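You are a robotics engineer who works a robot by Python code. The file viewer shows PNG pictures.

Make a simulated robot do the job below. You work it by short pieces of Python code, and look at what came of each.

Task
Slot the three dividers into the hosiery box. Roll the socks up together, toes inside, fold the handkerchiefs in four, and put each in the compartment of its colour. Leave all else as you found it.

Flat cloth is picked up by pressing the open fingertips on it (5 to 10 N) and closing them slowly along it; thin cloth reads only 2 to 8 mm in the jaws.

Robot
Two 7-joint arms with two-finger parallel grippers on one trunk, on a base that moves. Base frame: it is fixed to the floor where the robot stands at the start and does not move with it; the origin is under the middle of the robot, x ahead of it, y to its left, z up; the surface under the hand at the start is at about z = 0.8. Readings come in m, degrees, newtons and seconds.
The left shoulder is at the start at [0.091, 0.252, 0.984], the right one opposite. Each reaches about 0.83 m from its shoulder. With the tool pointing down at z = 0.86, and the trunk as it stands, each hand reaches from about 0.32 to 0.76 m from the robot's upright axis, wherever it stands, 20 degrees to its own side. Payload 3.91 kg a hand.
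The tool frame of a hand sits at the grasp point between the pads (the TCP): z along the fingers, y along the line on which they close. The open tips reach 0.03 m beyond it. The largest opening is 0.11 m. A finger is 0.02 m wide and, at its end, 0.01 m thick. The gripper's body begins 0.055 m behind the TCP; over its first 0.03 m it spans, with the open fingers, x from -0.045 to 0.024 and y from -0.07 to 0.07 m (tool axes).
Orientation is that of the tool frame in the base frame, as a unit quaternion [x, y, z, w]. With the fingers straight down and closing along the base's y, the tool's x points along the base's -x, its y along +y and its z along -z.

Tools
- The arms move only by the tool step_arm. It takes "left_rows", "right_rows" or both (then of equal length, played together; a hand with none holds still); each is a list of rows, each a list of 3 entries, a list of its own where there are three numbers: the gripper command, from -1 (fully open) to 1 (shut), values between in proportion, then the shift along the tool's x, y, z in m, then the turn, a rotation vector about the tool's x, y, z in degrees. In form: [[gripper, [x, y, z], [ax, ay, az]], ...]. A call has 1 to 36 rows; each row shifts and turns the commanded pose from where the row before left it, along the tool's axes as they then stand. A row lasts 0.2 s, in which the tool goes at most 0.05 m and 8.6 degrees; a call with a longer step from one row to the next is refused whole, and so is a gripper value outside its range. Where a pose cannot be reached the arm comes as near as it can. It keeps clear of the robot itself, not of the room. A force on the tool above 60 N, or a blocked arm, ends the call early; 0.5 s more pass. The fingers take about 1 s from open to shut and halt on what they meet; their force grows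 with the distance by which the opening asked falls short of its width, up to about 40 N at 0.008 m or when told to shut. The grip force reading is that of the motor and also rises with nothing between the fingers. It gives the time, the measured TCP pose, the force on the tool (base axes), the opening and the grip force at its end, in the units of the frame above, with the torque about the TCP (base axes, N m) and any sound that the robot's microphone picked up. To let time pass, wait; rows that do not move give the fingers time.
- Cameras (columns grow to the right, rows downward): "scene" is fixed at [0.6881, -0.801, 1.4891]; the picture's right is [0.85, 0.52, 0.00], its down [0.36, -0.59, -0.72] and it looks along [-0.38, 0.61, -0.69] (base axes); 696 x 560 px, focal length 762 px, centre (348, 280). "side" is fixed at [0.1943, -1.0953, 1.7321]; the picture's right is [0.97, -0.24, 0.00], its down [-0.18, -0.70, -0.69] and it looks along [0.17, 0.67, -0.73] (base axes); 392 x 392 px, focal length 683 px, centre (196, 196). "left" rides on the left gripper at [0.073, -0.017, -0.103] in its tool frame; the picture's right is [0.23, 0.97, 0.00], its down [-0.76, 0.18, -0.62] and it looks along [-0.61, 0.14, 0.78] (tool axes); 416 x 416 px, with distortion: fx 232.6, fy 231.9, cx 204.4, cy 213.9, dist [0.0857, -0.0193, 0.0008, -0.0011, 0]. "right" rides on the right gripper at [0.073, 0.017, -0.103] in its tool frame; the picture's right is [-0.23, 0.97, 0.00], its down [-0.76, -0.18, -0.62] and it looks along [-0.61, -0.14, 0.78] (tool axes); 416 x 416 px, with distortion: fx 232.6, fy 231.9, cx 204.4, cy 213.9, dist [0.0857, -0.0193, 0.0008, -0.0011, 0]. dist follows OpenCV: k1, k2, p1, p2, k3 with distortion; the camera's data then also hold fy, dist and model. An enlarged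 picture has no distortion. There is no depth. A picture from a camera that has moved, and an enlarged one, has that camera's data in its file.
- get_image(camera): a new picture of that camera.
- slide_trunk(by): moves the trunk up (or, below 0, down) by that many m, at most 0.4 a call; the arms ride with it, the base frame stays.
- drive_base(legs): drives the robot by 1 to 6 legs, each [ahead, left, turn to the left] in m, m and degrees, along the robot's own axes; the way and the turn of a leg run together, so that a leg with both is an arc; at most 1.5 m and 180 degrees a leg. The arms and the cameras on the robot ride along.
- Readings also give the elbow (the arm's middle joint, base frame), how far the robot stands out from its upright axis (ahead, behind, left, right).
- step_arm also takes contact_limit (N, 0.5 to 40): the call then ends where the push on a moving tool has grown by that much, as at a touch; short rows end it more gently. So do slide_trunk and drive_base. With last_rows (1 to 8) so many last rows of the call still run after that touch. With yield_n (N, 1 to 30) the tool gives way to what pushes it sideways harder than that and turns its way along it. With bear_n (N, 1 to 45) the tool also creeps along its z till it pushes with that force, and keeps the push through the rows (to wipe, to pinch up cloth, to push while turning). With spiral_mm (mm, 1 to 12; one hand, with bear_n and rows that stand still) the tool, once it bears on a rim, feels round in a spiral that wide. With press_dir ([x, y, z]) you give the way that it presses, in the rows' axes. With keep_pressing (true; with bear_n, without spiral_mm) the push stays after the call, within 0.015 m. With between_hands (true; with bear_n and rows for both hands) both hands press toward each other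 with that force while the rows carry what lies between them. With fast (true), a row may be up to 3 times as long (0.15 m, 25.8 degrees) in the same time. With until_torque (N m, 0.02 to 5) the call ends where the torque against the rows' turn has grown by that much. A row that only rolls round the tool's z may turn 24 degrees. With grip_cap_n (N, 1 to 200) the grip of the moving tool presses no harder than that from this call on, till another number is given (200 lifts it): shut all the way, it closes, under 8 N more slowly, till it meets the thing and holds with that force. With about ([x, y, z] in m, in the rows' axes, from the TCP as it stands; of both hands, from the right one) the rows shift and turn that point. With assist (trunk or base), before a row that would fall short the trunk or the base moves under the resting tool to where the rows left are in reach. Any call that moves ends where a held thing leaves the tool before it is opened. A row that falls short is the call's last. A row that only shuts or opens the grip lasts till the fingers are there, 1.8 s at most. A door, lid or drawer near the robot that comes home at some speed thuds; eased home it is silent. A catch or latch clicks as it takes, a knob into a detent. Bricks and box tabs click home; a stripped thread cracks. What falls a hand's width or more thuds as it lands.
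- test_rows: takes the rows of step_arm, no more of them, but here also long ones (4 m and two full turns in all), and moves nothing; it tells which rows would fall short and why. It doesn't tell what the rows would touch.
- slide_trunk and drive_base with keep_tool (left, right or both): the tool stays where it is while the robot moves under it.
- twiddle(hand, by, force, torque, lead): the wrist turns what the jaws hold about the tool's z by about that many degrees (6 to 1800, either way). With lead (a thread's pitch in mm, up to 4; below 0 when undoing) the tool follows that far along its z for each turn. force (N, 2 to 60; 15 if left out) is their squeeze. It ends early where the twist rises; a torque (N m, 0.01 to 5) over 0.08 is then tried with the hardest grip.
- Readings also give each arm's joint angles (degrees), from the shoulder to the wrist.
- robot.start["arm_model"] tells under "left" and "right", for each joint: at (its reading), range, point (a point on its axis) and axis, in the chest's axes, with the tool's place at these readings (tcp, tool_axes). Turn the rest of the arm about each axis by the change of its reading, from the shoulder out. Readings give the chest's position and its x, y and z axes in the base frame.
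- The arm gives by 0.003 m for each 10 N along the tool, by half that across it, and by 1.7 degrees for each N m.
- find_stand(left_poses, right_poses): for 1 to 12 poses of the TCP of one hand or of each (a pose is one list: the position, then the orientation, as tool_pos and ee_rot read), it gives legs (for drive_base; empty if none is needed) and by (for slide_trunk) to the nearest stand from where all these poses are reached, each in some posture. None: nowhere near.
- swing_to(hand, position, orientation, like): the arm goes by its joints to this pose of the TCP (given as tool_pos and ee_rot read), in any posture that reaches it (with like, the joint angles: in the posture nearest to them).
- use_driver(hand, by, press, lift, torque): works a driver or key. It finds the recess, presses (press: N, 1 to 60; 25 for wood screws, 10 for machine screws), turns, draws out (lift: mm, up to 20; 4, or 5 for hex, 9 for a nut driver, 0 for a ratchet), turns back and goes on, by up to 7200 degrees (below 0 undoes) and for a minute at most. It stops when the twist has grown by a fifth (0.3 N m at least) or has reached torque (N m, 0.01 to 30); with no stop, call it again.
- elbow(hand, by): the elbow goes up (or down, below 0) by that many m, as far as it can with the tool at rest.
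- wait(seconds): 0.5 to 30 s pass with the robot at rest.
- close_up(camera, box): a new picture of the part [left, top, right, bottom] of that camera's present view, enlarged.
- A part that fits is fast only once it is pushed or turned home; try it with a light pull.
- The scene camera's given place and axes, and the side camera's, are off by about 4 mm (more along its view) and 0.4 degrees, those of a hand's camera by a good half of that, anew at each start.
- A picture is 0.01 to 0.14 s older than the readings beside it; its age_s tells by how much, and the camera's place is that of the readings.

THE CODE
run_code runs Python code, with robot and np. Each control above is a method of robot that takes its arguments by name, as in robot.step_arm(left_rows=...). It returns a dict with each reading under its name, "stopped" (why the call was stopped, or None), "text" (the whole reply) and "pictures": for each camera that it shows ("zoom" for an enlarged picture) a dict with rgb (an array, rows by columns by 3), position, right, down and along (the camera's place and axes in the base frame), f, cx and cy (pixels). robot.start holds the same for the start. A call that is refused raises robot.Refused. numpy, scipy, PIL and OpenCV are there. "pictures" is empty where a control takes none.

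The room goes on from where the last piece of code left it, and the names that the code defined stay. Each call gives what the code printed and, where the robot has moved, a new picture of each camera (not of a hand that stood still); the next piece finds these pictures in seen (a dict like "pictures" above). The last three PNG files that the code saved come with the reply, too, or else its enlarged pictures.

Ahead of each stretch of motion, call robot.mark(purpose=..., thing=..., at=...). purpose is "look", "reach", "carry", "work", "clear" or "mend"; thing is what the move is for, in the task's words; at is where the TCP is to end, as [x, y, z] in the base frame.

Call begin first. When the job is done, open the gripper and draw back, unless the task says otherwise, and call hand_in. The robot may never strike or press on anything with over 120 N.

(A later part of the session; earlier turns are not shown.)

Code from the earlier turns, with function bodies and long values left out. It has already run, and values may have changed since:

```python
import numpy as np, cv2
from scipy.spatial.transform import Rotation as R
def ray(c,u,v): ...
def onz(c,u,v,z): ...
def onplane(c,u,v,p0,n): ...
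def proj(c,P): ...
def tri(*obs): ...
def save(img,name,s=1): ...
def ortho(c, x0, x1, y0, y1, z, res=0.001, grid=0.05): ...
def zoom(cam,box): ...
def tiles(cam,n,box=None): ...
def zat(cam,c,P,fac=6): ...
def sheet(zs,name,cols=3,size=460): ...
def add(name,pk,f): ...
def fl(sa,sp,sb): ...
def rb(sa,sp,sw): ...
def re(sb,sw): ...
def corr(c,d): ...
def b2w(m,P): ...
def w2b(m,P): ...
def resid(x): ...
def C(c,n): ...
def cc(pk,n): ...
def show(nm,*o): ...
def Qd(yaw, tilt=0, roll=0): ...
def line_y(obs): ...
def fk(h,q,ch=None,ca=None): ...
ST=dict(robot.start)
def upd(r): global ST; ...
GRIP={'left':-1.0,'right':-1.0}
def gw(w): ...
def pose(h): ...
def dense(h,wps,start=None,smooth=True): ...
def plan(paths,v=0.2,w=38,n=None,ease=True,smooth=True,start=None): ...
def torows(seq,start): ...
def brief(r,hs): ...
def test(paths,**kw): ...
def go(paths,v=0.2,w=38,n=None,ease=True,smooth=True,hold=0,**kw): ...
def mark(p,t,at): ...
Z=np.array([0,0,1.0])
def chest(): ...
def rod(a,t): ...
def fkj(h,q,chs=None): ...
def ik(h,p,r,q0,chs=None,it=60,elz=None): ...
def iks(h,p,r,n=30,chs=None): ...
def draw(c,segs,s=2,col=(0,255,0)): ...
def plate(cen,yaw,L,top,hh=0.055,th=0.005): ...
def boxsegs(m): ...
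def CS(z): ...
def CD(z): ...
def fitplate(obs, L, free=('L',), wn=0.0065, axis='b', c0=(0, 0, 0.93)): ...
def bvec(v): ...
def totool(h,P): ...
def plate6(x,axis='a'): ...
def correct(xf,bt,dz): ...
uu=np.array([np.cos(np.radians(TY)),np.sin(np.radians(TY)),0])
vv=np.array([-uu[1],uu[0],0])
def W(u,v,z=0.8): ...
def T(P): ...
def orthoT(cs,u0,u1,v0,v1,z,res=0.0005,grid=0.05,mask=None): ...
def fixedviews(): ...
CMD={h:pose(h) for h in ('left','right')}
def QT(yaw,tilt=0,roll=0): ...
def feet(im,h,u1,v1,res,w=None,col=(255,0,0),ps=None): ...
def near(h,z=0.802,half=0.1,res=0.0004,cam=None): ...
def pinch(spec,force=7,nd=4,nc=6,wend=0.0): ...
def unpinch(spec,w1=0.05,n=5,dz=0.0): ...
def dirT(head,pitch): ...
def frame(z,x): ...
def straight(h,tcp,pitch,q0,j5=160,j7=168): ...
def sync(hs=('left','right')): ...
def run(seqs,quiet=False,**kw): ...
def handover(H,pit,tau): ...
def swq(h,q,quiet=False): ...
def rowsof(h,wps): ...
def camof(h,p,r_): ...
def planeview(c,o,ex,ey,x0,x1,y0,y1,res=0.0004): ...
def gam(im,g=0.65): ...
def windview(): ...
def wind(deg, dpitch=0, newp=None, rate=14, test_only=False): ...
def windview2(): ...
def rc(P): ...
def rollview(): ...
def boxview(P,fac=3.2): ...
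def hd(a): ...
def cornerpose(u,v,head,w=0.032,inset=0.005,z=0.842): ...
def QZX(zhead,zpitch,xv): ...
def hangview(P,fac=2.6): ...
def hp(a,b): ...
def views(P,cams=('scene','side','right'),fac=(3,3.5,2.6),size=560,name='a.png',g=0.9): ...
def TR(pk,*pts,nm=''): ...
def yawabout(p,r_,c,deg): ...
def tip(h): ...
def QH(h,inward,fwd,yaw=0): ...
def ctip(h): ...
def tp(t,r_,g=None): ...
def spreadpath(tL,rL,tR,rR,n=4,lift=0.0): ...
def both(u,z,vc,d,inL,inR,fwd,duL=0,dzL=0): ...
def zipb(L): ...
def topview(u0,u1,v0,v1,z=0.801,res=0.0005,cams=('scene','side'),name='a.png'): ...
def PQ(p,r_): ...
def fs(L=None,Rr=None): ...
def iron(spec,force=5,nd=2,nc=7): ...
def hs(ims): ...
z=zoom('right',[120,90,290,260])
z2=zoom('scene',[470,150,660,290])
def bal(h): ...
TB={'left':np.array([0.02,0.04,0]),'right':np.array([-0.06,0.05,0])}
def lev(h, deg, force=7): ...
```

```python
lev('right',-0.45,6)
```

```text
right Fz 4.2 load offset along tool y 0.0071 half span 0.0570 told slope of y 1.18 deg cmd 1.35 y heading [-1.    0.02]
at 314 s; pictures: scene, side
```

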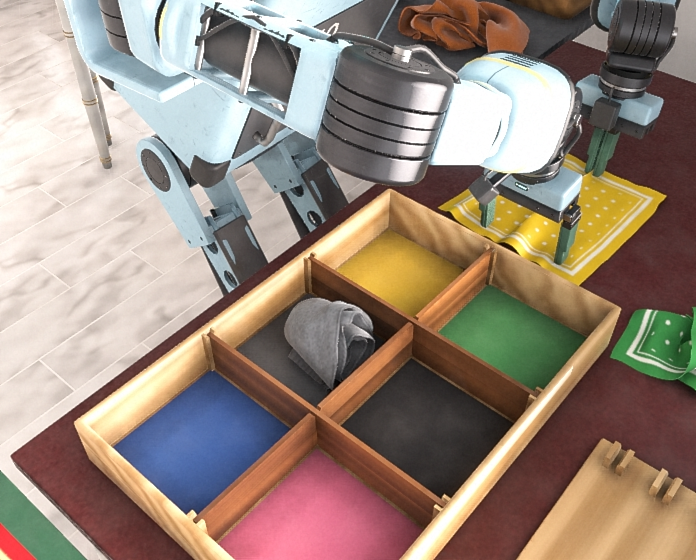

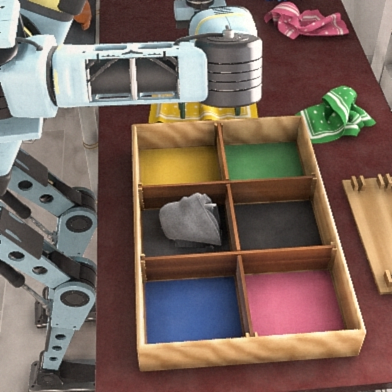

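```python
rR=CMD['right'][1]
r=go({'right':[tp(W(0.484,0.05,0.812),rR,gw(0.10)),tp(W(0.473,0.05,0.815),rR,gw(0.074)),tp(W(0.4695,0.05,0.805),rR,gw(0.066))]},v=0.04)
r=iron({'right':(uu*0.006,0.102)},force=6,nd=3,nc=5);bal('right')
z2=zoom('scene',[440,150,660,290]);save(hs([near('right',0.8015,0.14,0.0005),z2['rgb']]),'b.png',1.2)
```

```text
t=316.3 stopped=None
  right pos [ 0.4706 -0.0253  0.8342] F [0.2 0.5 0.3] T [-0.07  0.04  0.  ] w 0.0650 gf 0.1 q [ 120   10 -114  107   86  -59    8]
  right joints allow a turn about the tool's z of: [160.0, -180.0]
t=318.3 stopped=None
  right pos [ 0.4769 -0.0251  0.8308] F [-1.7  0.3  5.6] T [-0.11  0.12 -0.02] w 0.1016 gf 0.0 q [ 119   10 -113  105   87  -59    7]
  right joints allow a turn about the tool's z of: [170.0, -170.0]
right Fz 5.6 load offset along tool y 0.0009 half span 0.0558 told slope of y 1.26 deg cmd 1.35 y heading [-1.    0.03]
at 318 s; pictures: scene, right, side, b.png
```

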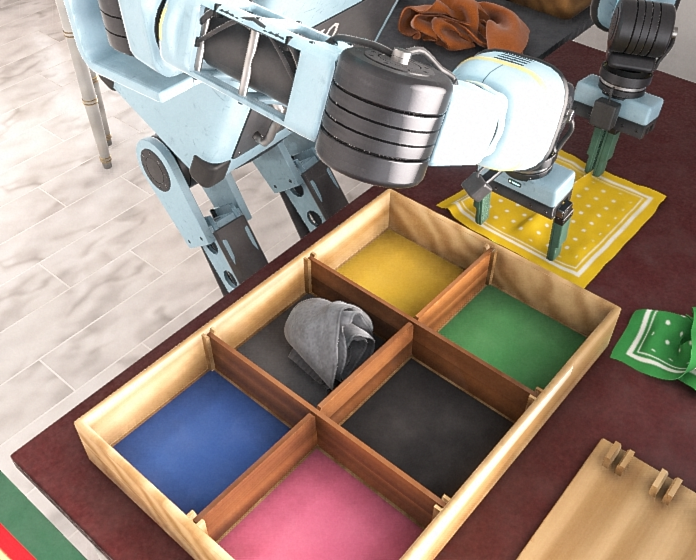

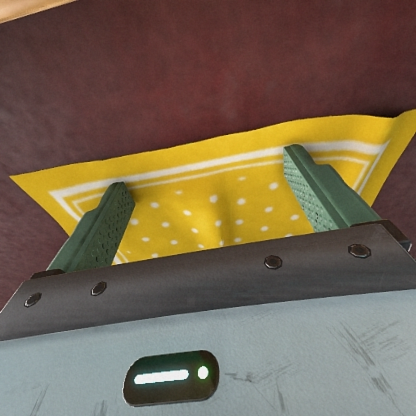

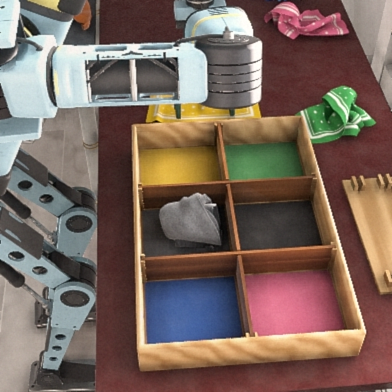

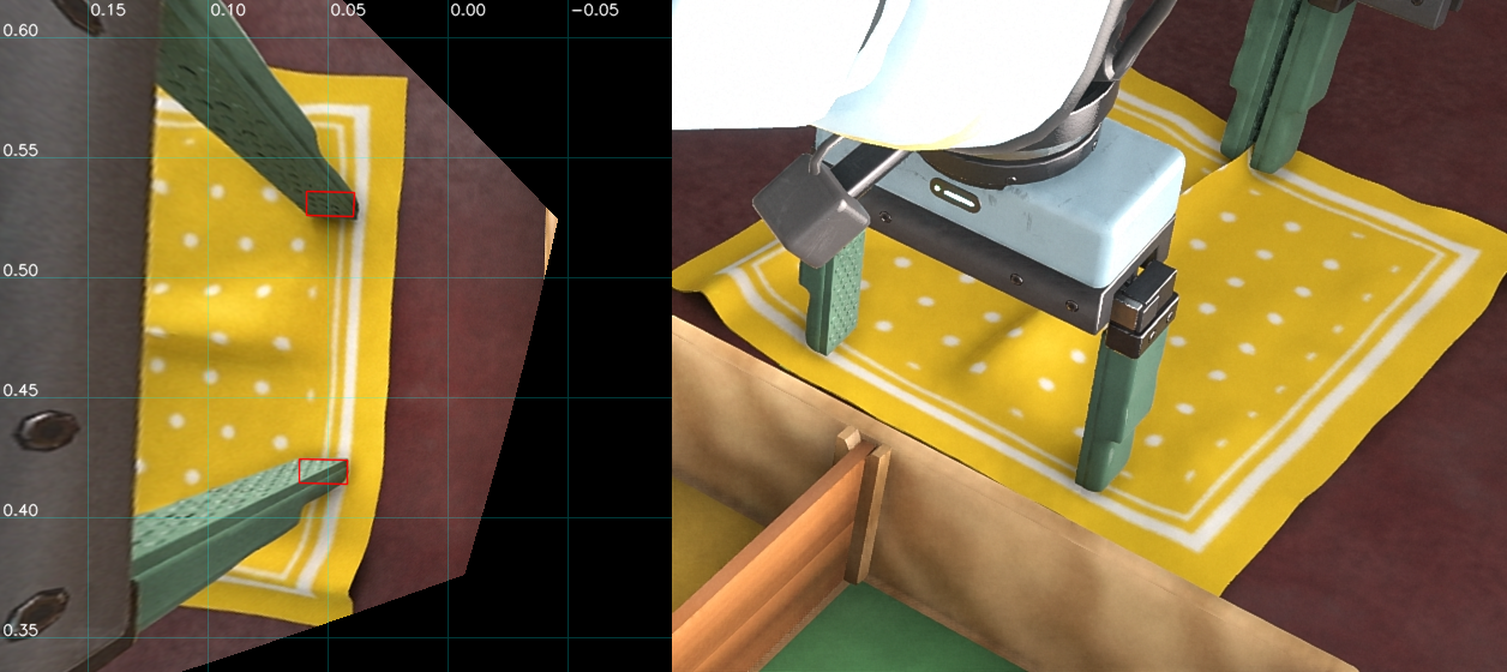

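```python
r=go({'right':[tp(W(0.473,0.051,0.810),rR,gw(0.10)),tp(W(0.469,0.053,0.811),rR,gw(0.068)),tp(W(0.4685,0.053,0.805),rR,gw(0.06))]},v=0.04)
r=pinch({'right':((0,0,0),0)},force=6,nd=3,nc=5,wend=0.024);bal('right')
z=zoom('right',[120,90,290,260]);z2=zoom('scene',[450,170,610,290]);save(hs([cv2.resize(z['rgb'],(560,560)),z2['rgb']]),'b.png',1.2)
```

```text
t=319.8 stopped=None
  right pos [ 0.4715 -0.0218  0.8349] F [0.3 0.5 0.4] T [-0.08  0.04  0.  ] w 0.0595 gf 0.0 q [ 120   10 -113  106   86  -60    8]
  right joints allow a turn about the tool's z of: [160.0, -180.0]
t=322.9 stopped=None
  right pos [ 0.4711 -0.0209  0.8306] F [-0.3  0.   5.1] T [-0.09  0.08  0.  ] w 0.0226 gf 1.2 q [ 119   10 -113  106   86  -60    8]
  right joints allow a turn about the tool's z of: [160.0, -180.0]
right Fz 5.1 load offset along tool y 0.0023 half span 0.0163 told slope of y 1.35 deg cmd 1.35 y heading [-1.    0.03]
at 323 s; pictures: scene, right, side, b.png
```

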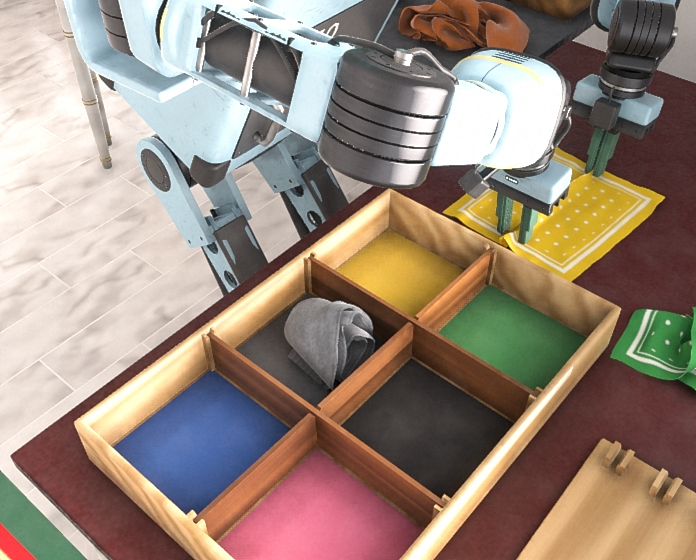

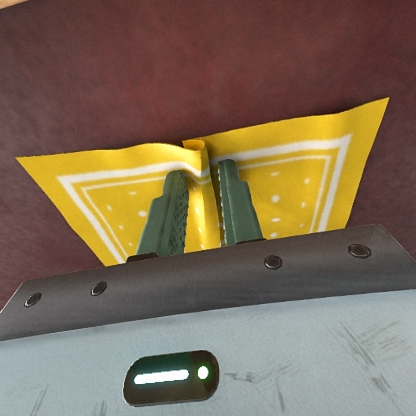

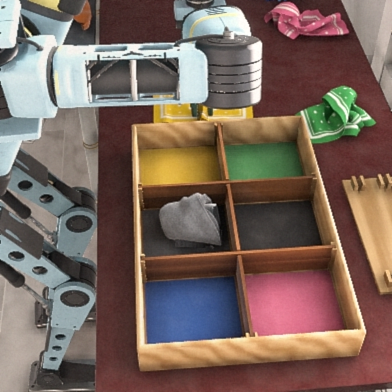

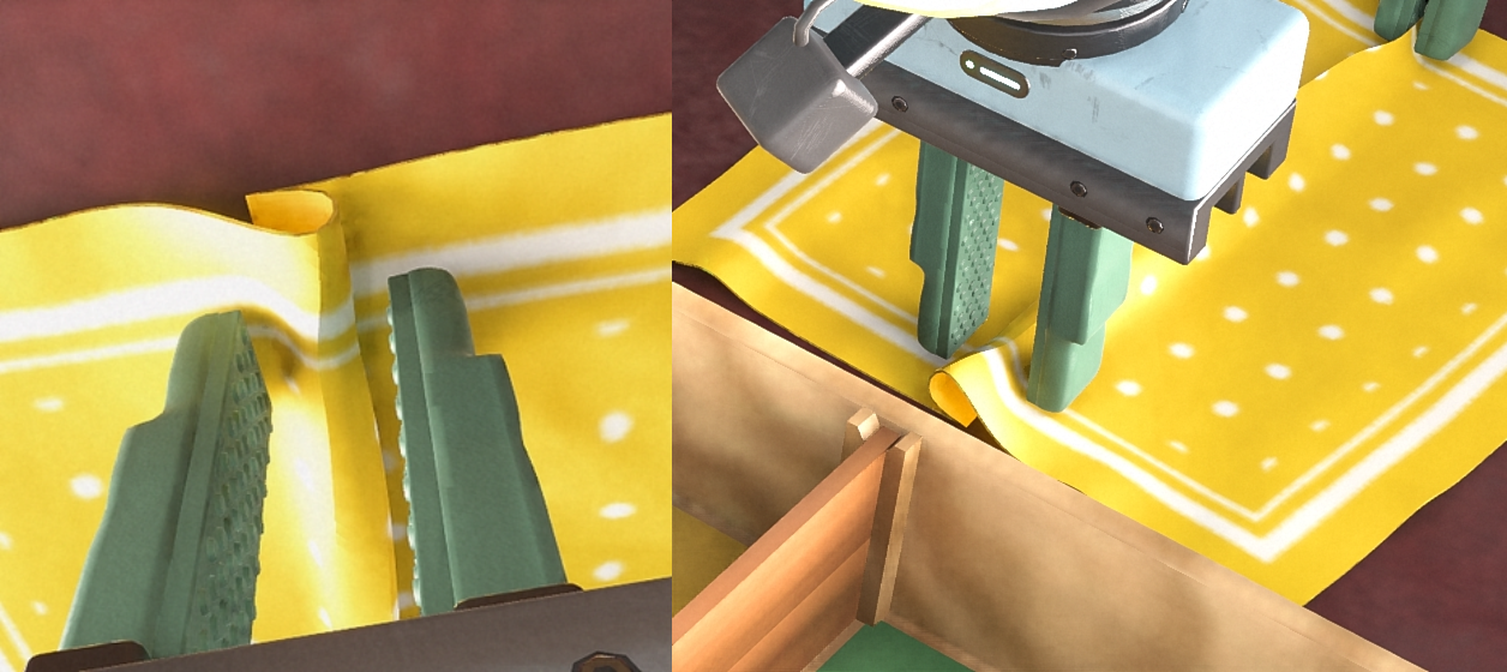

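```python
r=pinch({'right':((0,0,0),0)},force=5,nd=1,nc=3,wend=0.0);bal('right')
z=zoom('right',[120,90,290,260]);z2=zoom('scene',[450,170,610,290]);save(hs([cv2.resize(z['rgb'],(560,560)),z2['rgb']]),'b.png',1.2)
save(hs([near('left',0.8015,0.14,0.0005),near('right',0.8015,0.14,0.0005)]),'a.png')
```

```text
t=329.5 stopped=None
  right pos [ 0.471  -0.0205  0.8321] F [-0.8  1.4  4.5] T [-0.06  0.05  0.  ] w 0.0072 gf 4.1 q [ 119   10 -113  106   86  -60    8]
  right joints allow a turn about the tool's z of: [160.0, -180.0]
right Fz 4.5 load offset along tool y -0.0074 half span 0.0086 told slope of y 1.19 deg cmd 1.35 y heading [-1.    0.02]
at 330 s; pictures: scene, right, side, b.png, a.png
```

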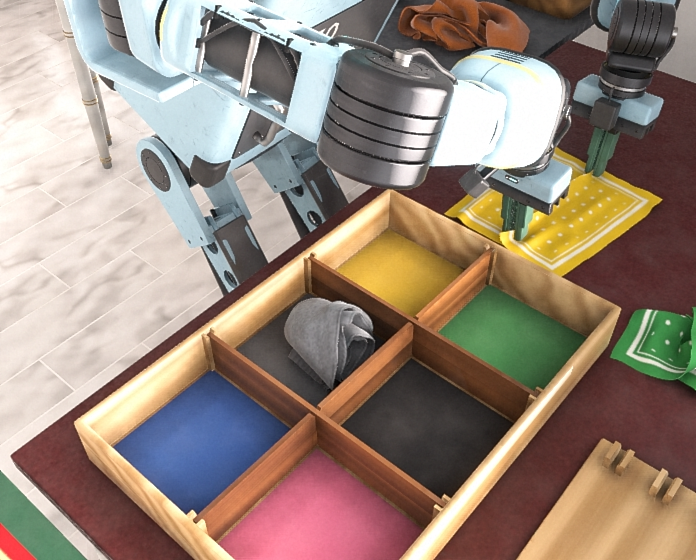

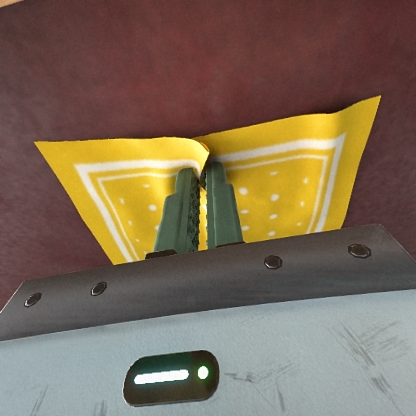

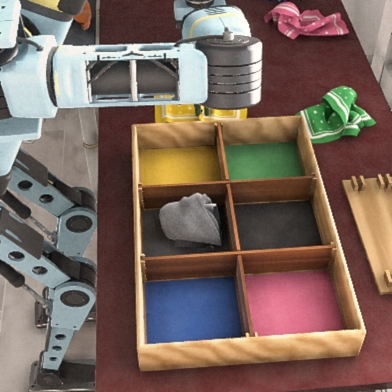

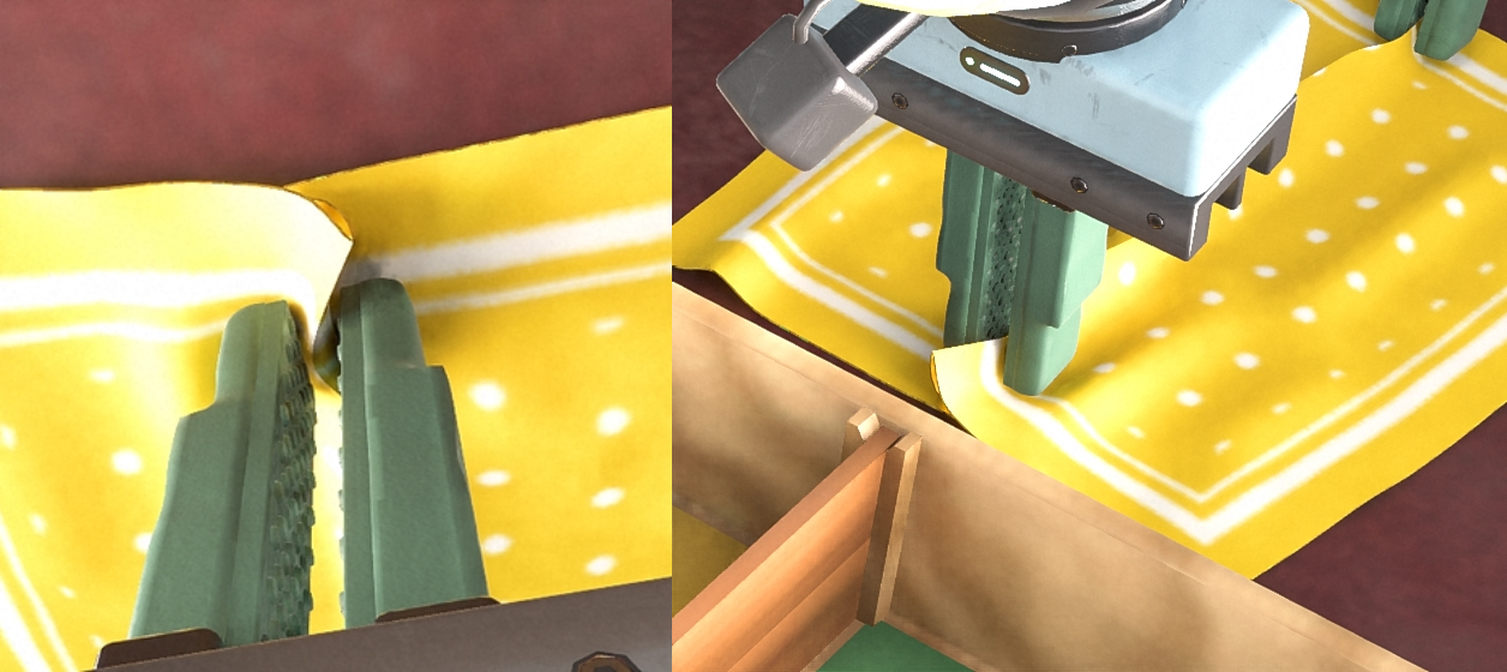

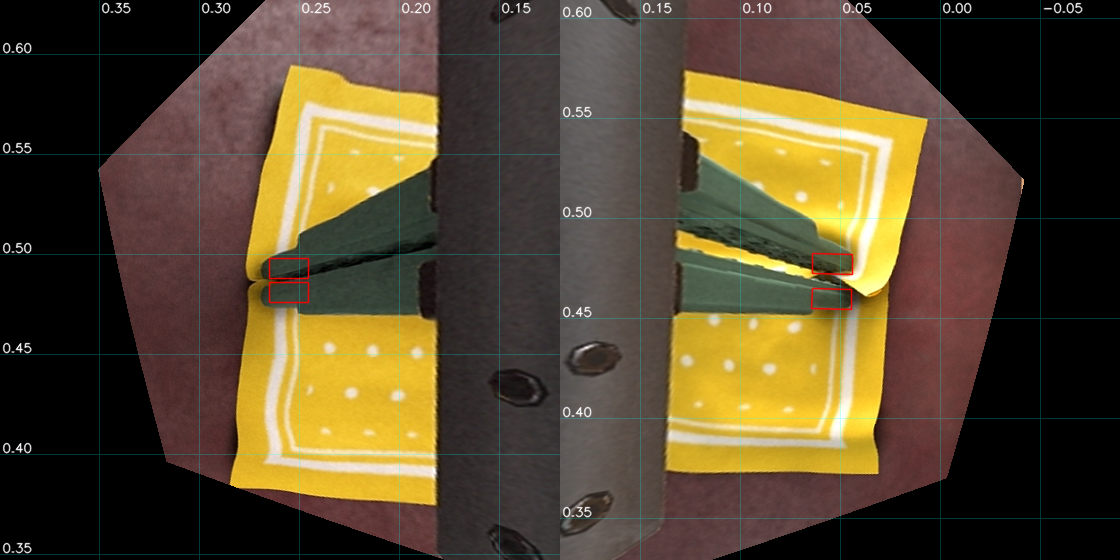

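```python
mark('work','yellow handkerchief',W(0.47,0.15,0.95))
p,r_=CMD['right'];pl,rl=CMD['left']
r=run({'right':[(p+Z*0.002,r_,1.0)]*3+[(p+Z*0.008,r_,1.0),(p+Z*0.018,r_,1.0),(p+Z*0.026,r_,1.0)],'left':[(pl+Z*0.002,rl,1.0)]*3+[(pl+Z*0.010,rl,1.0),(pl+Z*0.022-uu*0.004,rl,1.0),(pl+Z*0.034-uu*0.008,rl,1.0)]})
z=zoom('right',[120,90,290,260]);z2=zoom('scene',[450,150,640,290]);save(hs([cv2.resize(z['rgb'],(560,560)),z2['rgb']]),'b.png',1.2)
```

```text
t=331.2 stopped=None
  right pos [ 0.4716 -0.0216  0.8557] F [0.3 0.6 0.2] T [-0.07  0.04 -0.01] w 0.0019 gf 31.4 q [ 121   11 -110  108   88  -62    8]
  left pos [0.5125 0.1848 0.8609] F [ 0.1 -0.1  0.3] T [0.02 0.03 0.01] w 0.0019 gf 30.2 q [ 90  60 -76 125  78 -83 -27]
  left joints allow a turn about the tool's z of: [140.0, -200.0] | right joints allow a turn about the tool's z of: [160.0, -180.0]
at 331 s; pictures: scene, right, left, side, b.png
```

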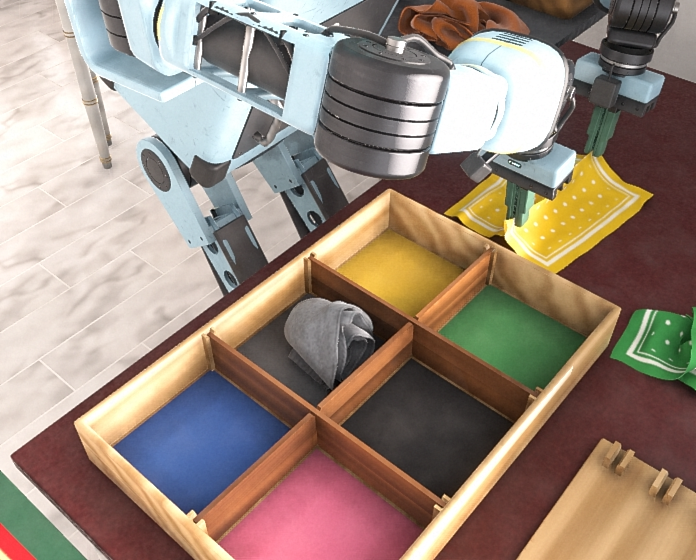

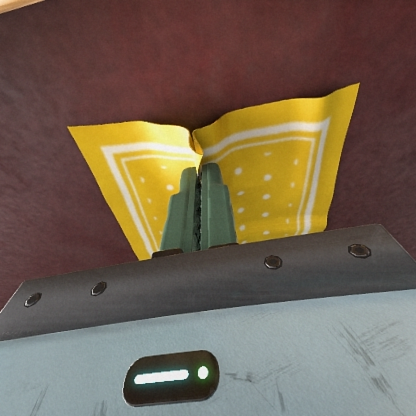

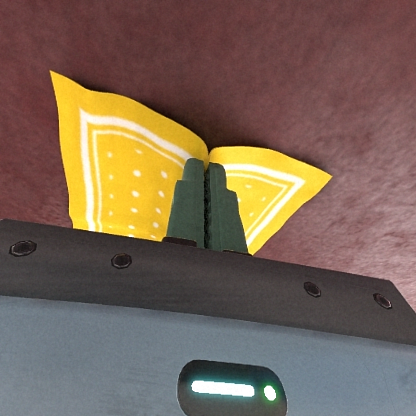

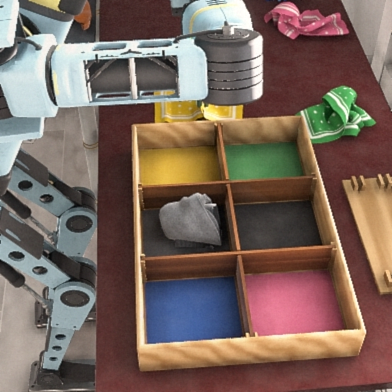

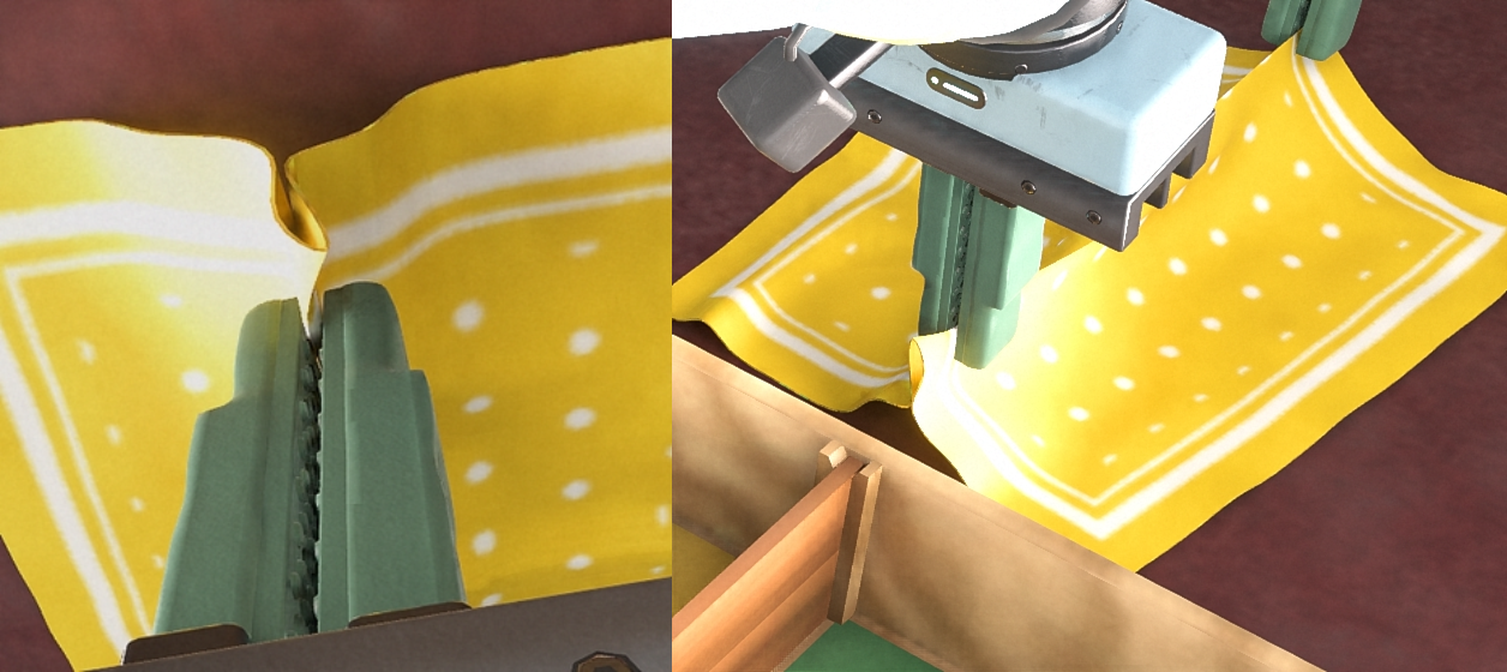

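```python
tl,tr=T(tip('left')),T(tip('right'));print(tl,tr)
VC=0.153;DD=0.200
r=go(zipb([both(0.465,0.885,VC+0.001,DD,8,8,0,duL=0.005,dzL=0.003),both(0.455,0.935,VC,DD,8,8,0)]),v=0.09)
pk=views(W(0.455,0.15,0.88),cams=('scene','side'),fac=(3,3),size=700,name='a.png')
z=zoom('left',[120,50,290,220]);z2=zoom('right',[120,50,290,220]);save(np.hstack([z['rgb'],z2['rgb']]),'b.png',1.6)
```

```text
[0.479  0.2552 0.8312] [0.469  0.0534 0.826 ]
t=333.5 stopped=None
  left pos [0.4883 0.1871 0.9659] F [ 0.4 -0.2  0.8] T [ 0.03  0.07 -0.01] w 0.0019 gf 30.4 q [102  63 -69 133  93 -93 -21]
  right pos [ 0.4582 -0.0202  0.9641] F [ 0.4  0.1 -0.1] T [ 0.01  0.06 -0.01] w 0.0019 gf 31.4 q [ 132   13 -102  113  100  -69    8]
  left joints allow a turn about the tool's z of: [150.0, -190.0] | right joints allow a turn about the tool's z of: [190.0, -180.0]
at 335 s; pictures: scene, right, left, side, a.png, b.png
```

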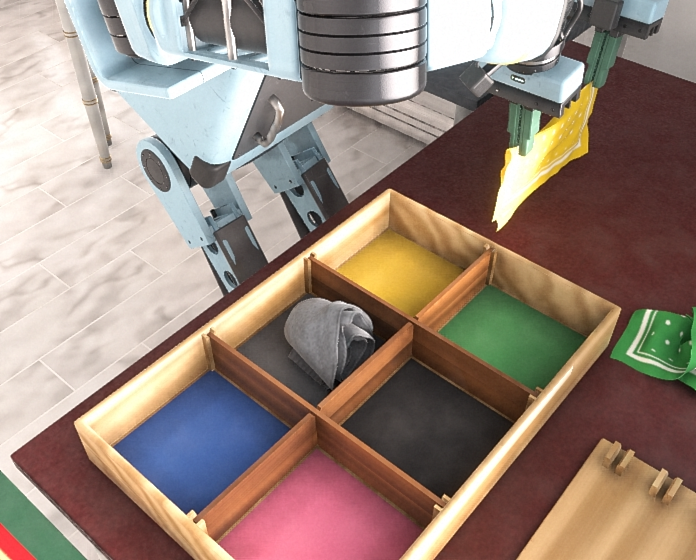

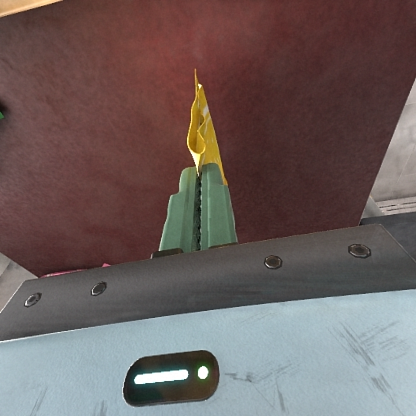

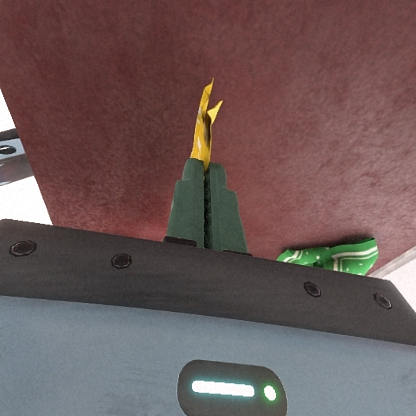

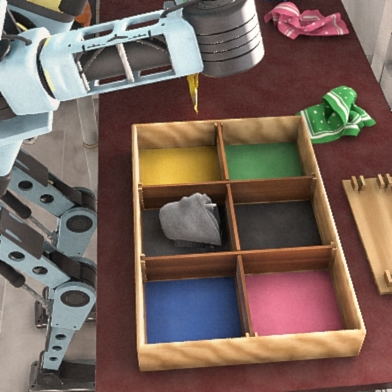

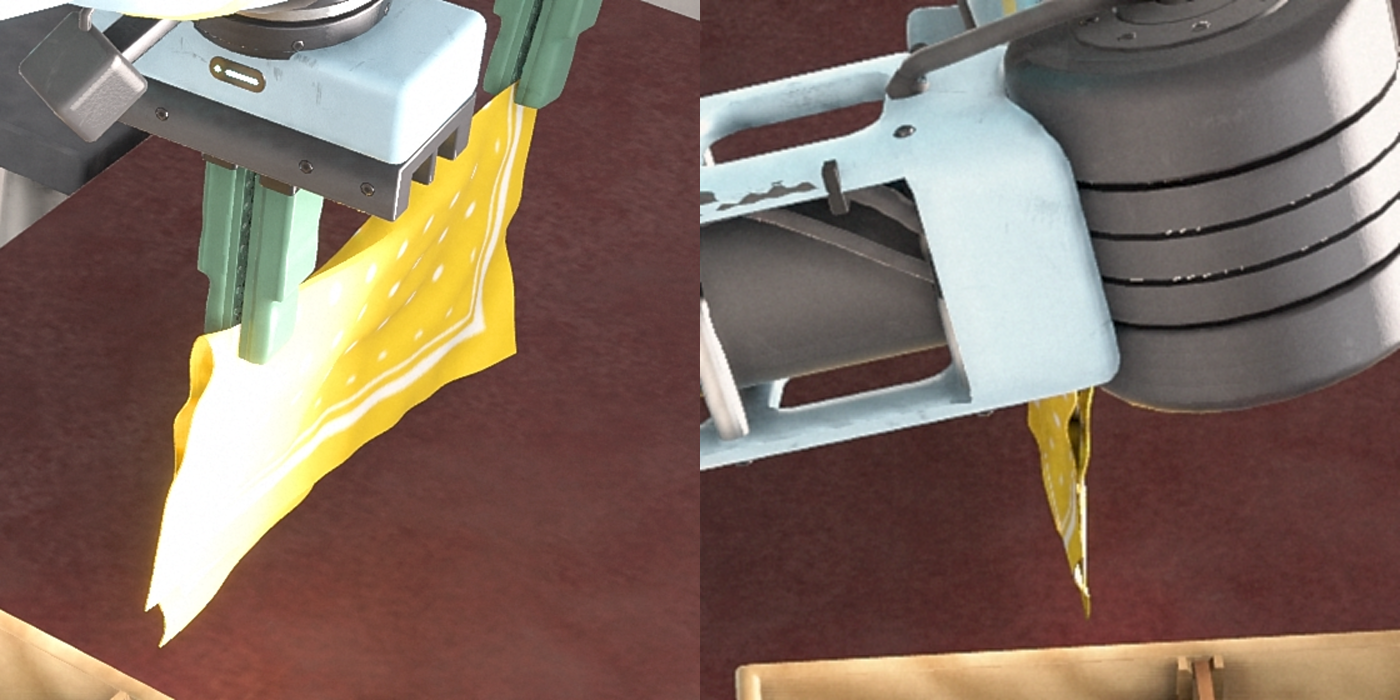

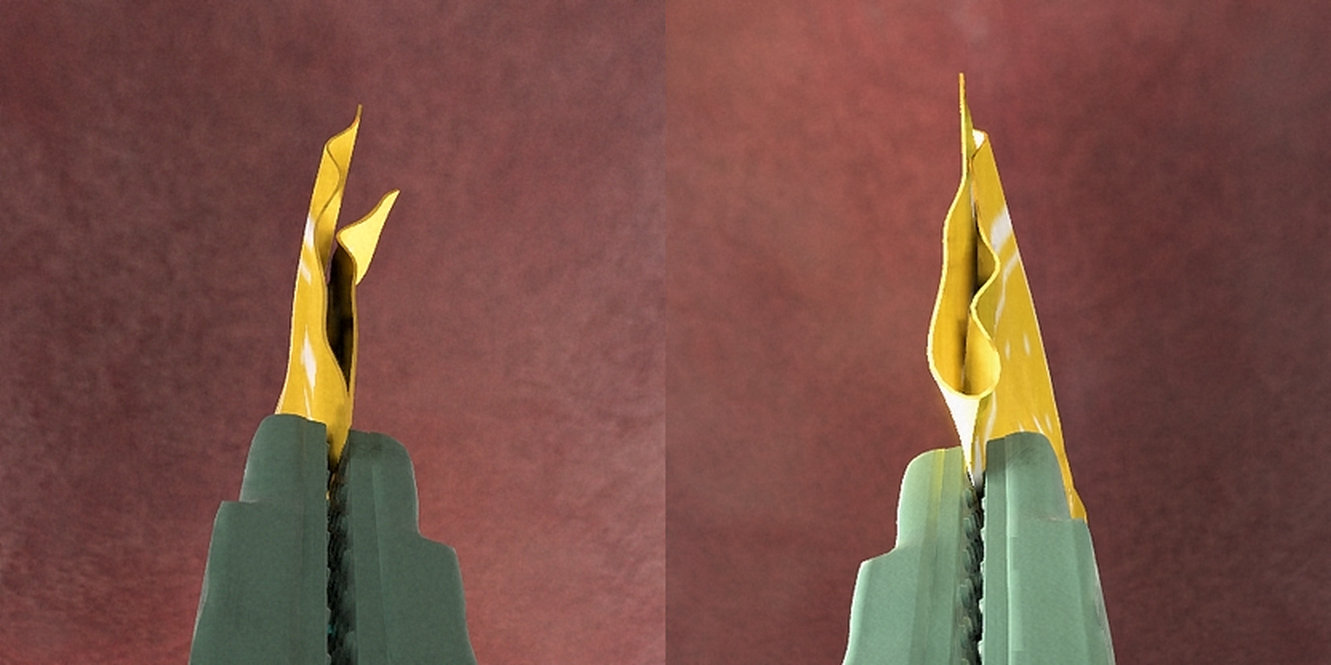

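```python
lay=[both(0.478,0.897,VC,DD,8,8,-4),both(0.522,0.852,VC,DD,8,8,-14),both(0.56,0.822,VC,DD,8,8,-23),both(0.574,0.813,VC,DD,8,8,-26)]
t_=test(zipb(lay+[both(0.60,0.85,VC,DD,8,8,-22)]));print(t_)
if 'every row' in t_:
    r=go(zipb(lay),v=0.08,w=25)
    ims=topview(0.42,0.64,-0.02,0.32,0.803,0.0005,('scene',),'a.png')
    save(hs([near('left',0.803,0.14,0.0005),near('right',0.803,0.14,0.0005)]),'b.png')
```

```text
every row is in reach
t=338.7 stopped=None
  left pos [0.6196 0.1667 0.8413] F [0.3 0.3 0.7] T [-0.03 -0.02  0.01] w 0.0019 gf 30.4 q [  96   37  -77   76   96 -101  -49]
  right pos [ 0.5884 -0.0395  0.8391] F [-0.1  0.4  1.1] T [-0.07 -0.09  0.  ] w 0.0019 gf 31.3 q [ 109    0 -101   54  116  -85  -38]
  left joints allow a turn about the tool's z of: [120.0, -220.0] | right joints allow a turn about the tool's z of: [220.0, -130.0]
at 339 s; pictures: scene, right, left, side, a.png, b.png
```

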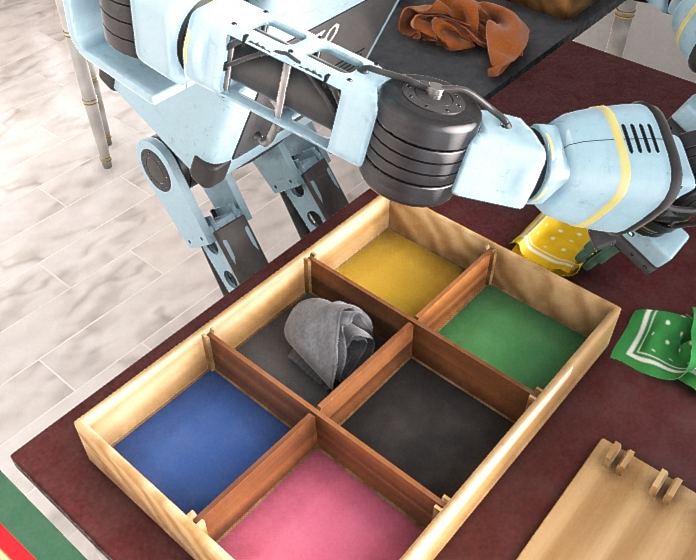

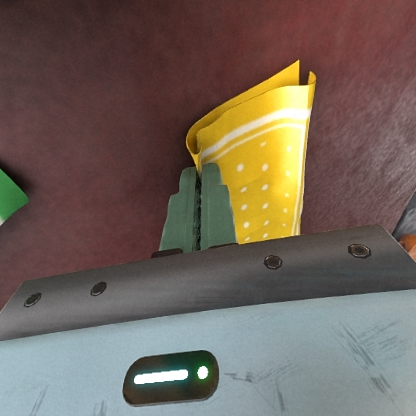

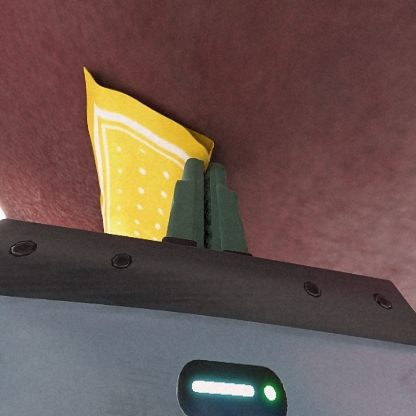

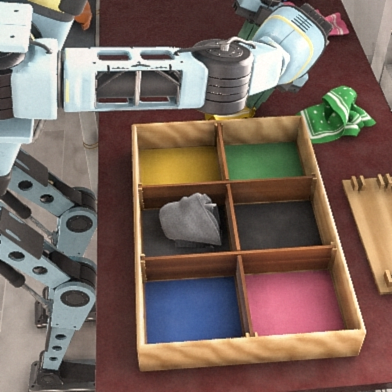

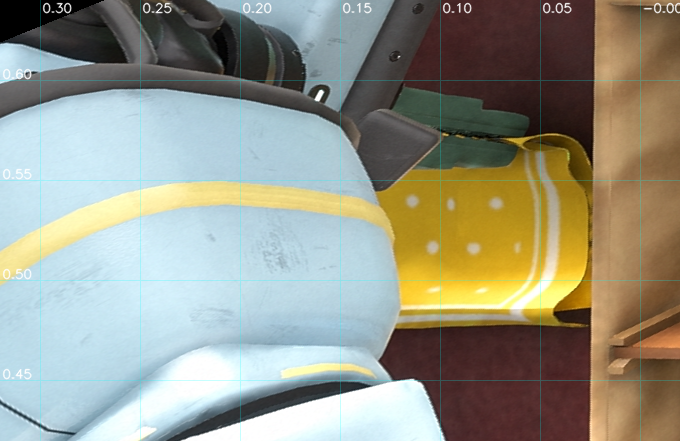

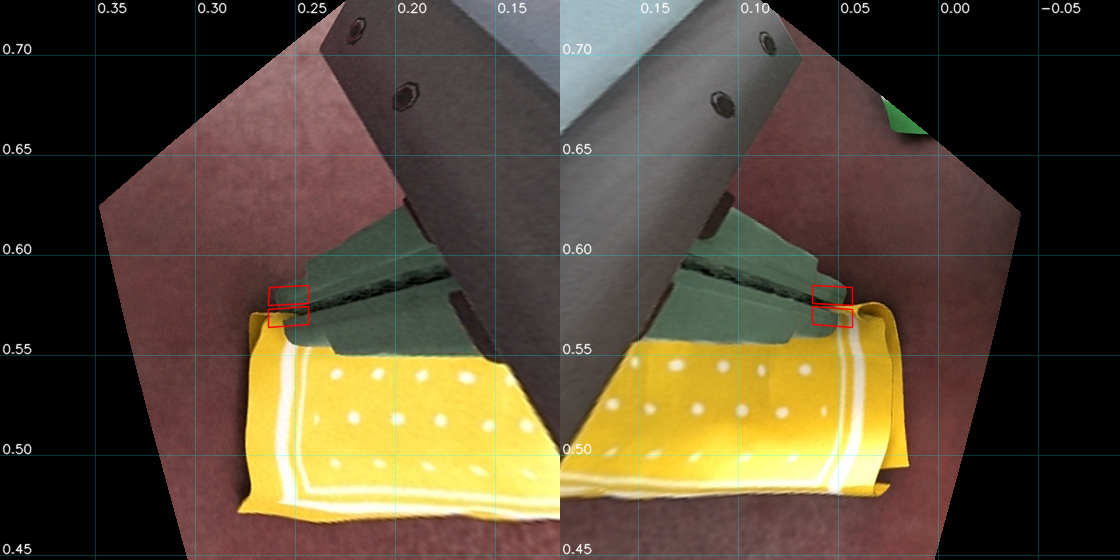

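```python
z=zoom('left',[60,40,220,200]);z2=zoom('right',[170,40,330,200]);save(np.hstack([z['rgb'],z2['rgb']]),'b.png',1.7)
z=zoom('scene',[490,200,620,290]);save(z['rgb'],'c.png',1.4)
```

```text
at 339 s; pictures: b.png, c.png
```

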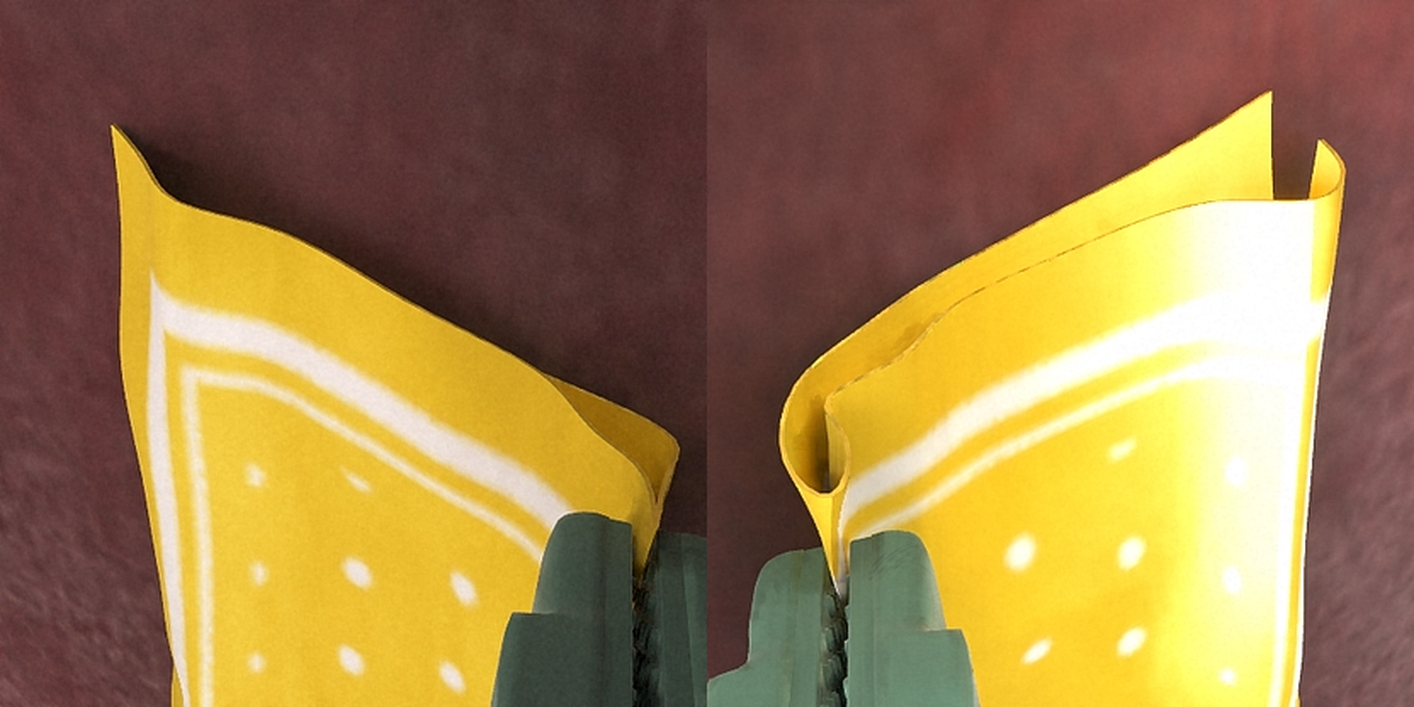

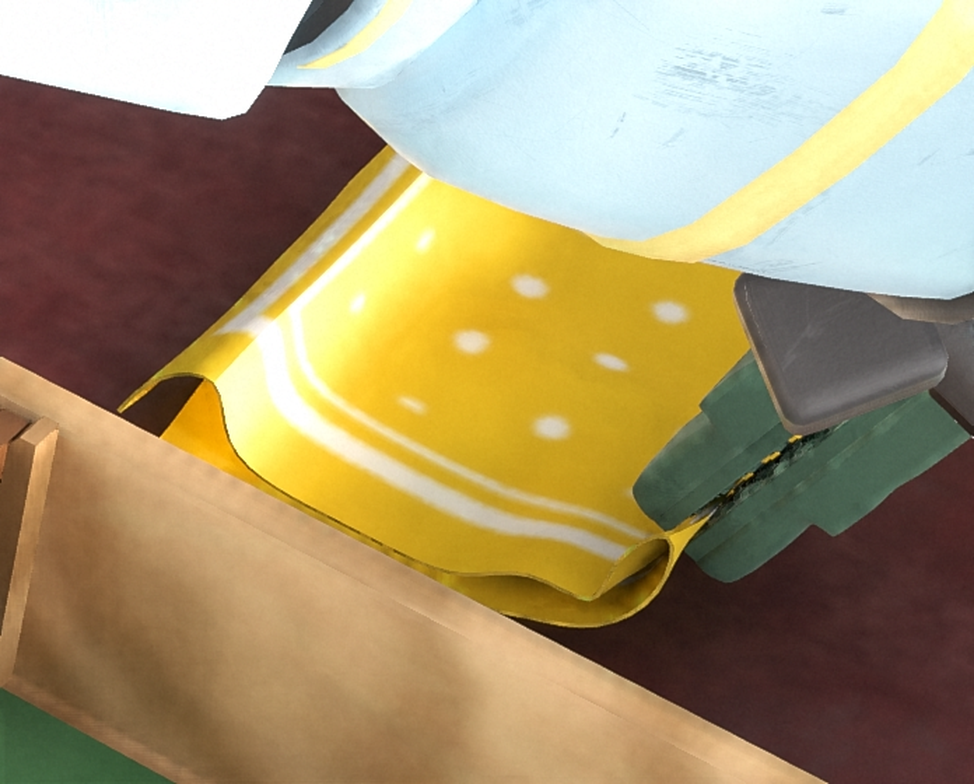

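```python
L=[both(0.581,0.812,VC,DD,8,8,-26),both(0.587,0.812,VC,DD,8,8,-26)]
sq={h:[(w_[0],w_[1],1.0) for w_ in zipb(L)[h]] for h in ('left','right')}
for h in sq:
    p,r_,_=sq[h][-1]
    sq[h]+=[(p+uu*0.002+Z*0.002,r_,gw(0.014)),(p+uu*0.004+Z*0.003,r_,gw(0.024)),(p+uu*0.008+Z*0.006,r_,gw(0.026)),(p+uu*0.016+Z*0.016,r_,gw(0.028)),(p+uu*0.022+Z*0.034,r_,gw(0.03))]
P={'left':[(W(0.60,0.29,0.915),QH('left',6,-12),gw(0.032)),(W(0.60,0.37,0.955),QT(-90),gw(0.032)),(W(0.61,0.42,0.975),QT(-90),gw(0.032))],
   'right':[(W(0.585,0.07,0.915),QT(70,0,-8),gw(0.05)),(W(0.55,0.12,0.915),QT(25),gw(0.08)),(W(0.535,0.145,0.885),QT(-2),gw(0.09))]}
t_=test({h:[sq[h][-1]]+P[h] for h in P});print(t_)
t2=test({'right':[sq['right'][-1]]+P['right']+[(W(0.535,0.15,0.828),QT(-2))]});print(t2)
```

```text
every row is in reach
every row is in reach
at 339 s; pictures: scene, side
```

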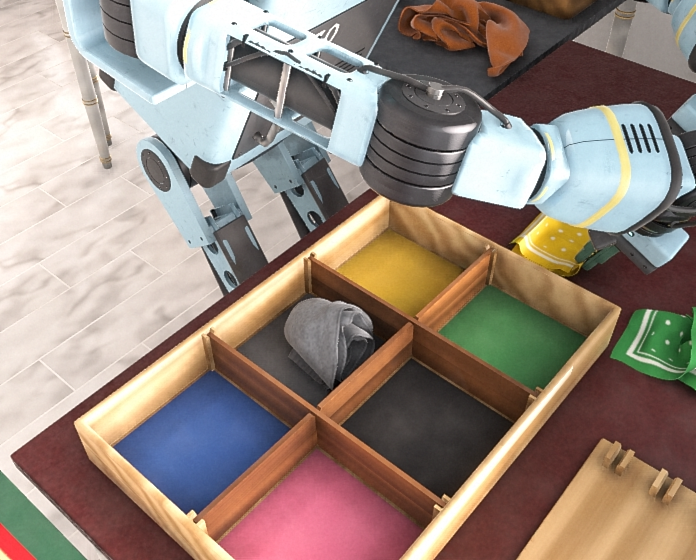

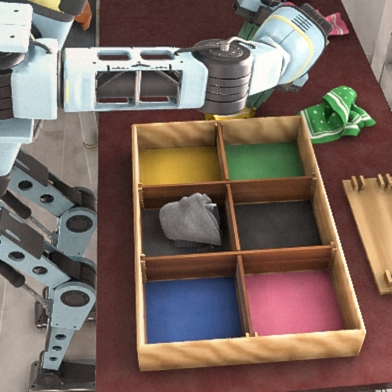

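```python
P['right'][0]=(W(0.59,0.07,0.915),QT(72,4,12),gw(0.05))
mark('clear','yellow handkerchief',W(0.62,0.15,0.88))
r=run(sq)
mark('reach','yellow handkerchief',W(0.535,0.15,0.83))
r=go(P,v=0.18)
ims=topview(0.42,0.64,-0.02,0.32,0.803,0.0005,('scene',),'a.png')
save(near('right',0.803,0.15,0.0004),'b.png')
```

```text
t=340.7 stopped=None
  left pos [0.6542 0.1613 0.8743] F [0.5 0.1 0.6] T [0.   0.02 0.  ] w 0.0312 gf 0.1 q [ 101   32  -77   66   97 -105  -53]
  right pos [ 0.6238 -0.0456  0.8721] F [0.1 0.3 1. ] T [-0.06 -0.05  0.01] w 0.0309 gf 0.1 q [110  -6 -99  37 116 -94 -46]
  left joints allow a turn about the tool's z of: [110.0, -230.0] | right joints allow a turn about the tool's z of: [220.0, -130.0]
t=344.2 stopped=None
  left pos [0.6666 0.3248 0.976 ] F [0.1 0.  0.7] T [0.01 0.01 0.01] w 0.0312 gf 0.0 q [ 107   60  -72   91   86 -100  -61]
  right pos [0.5516 0.0631 0.8841] F [0.1 0.4 0.1] T [-0.06  0.02 -0.01] w 0.0898 gf 0.1 q [ 128  -13 -116   74  109  -67   82]
  left joints allow a turn about the tool's z of: [110.0, -230.0] | right joints allow a turn about the tool's z of: [10.0, -250.0]
at 344 s; pictures: scene, right, left, side, a.png, b.png
```

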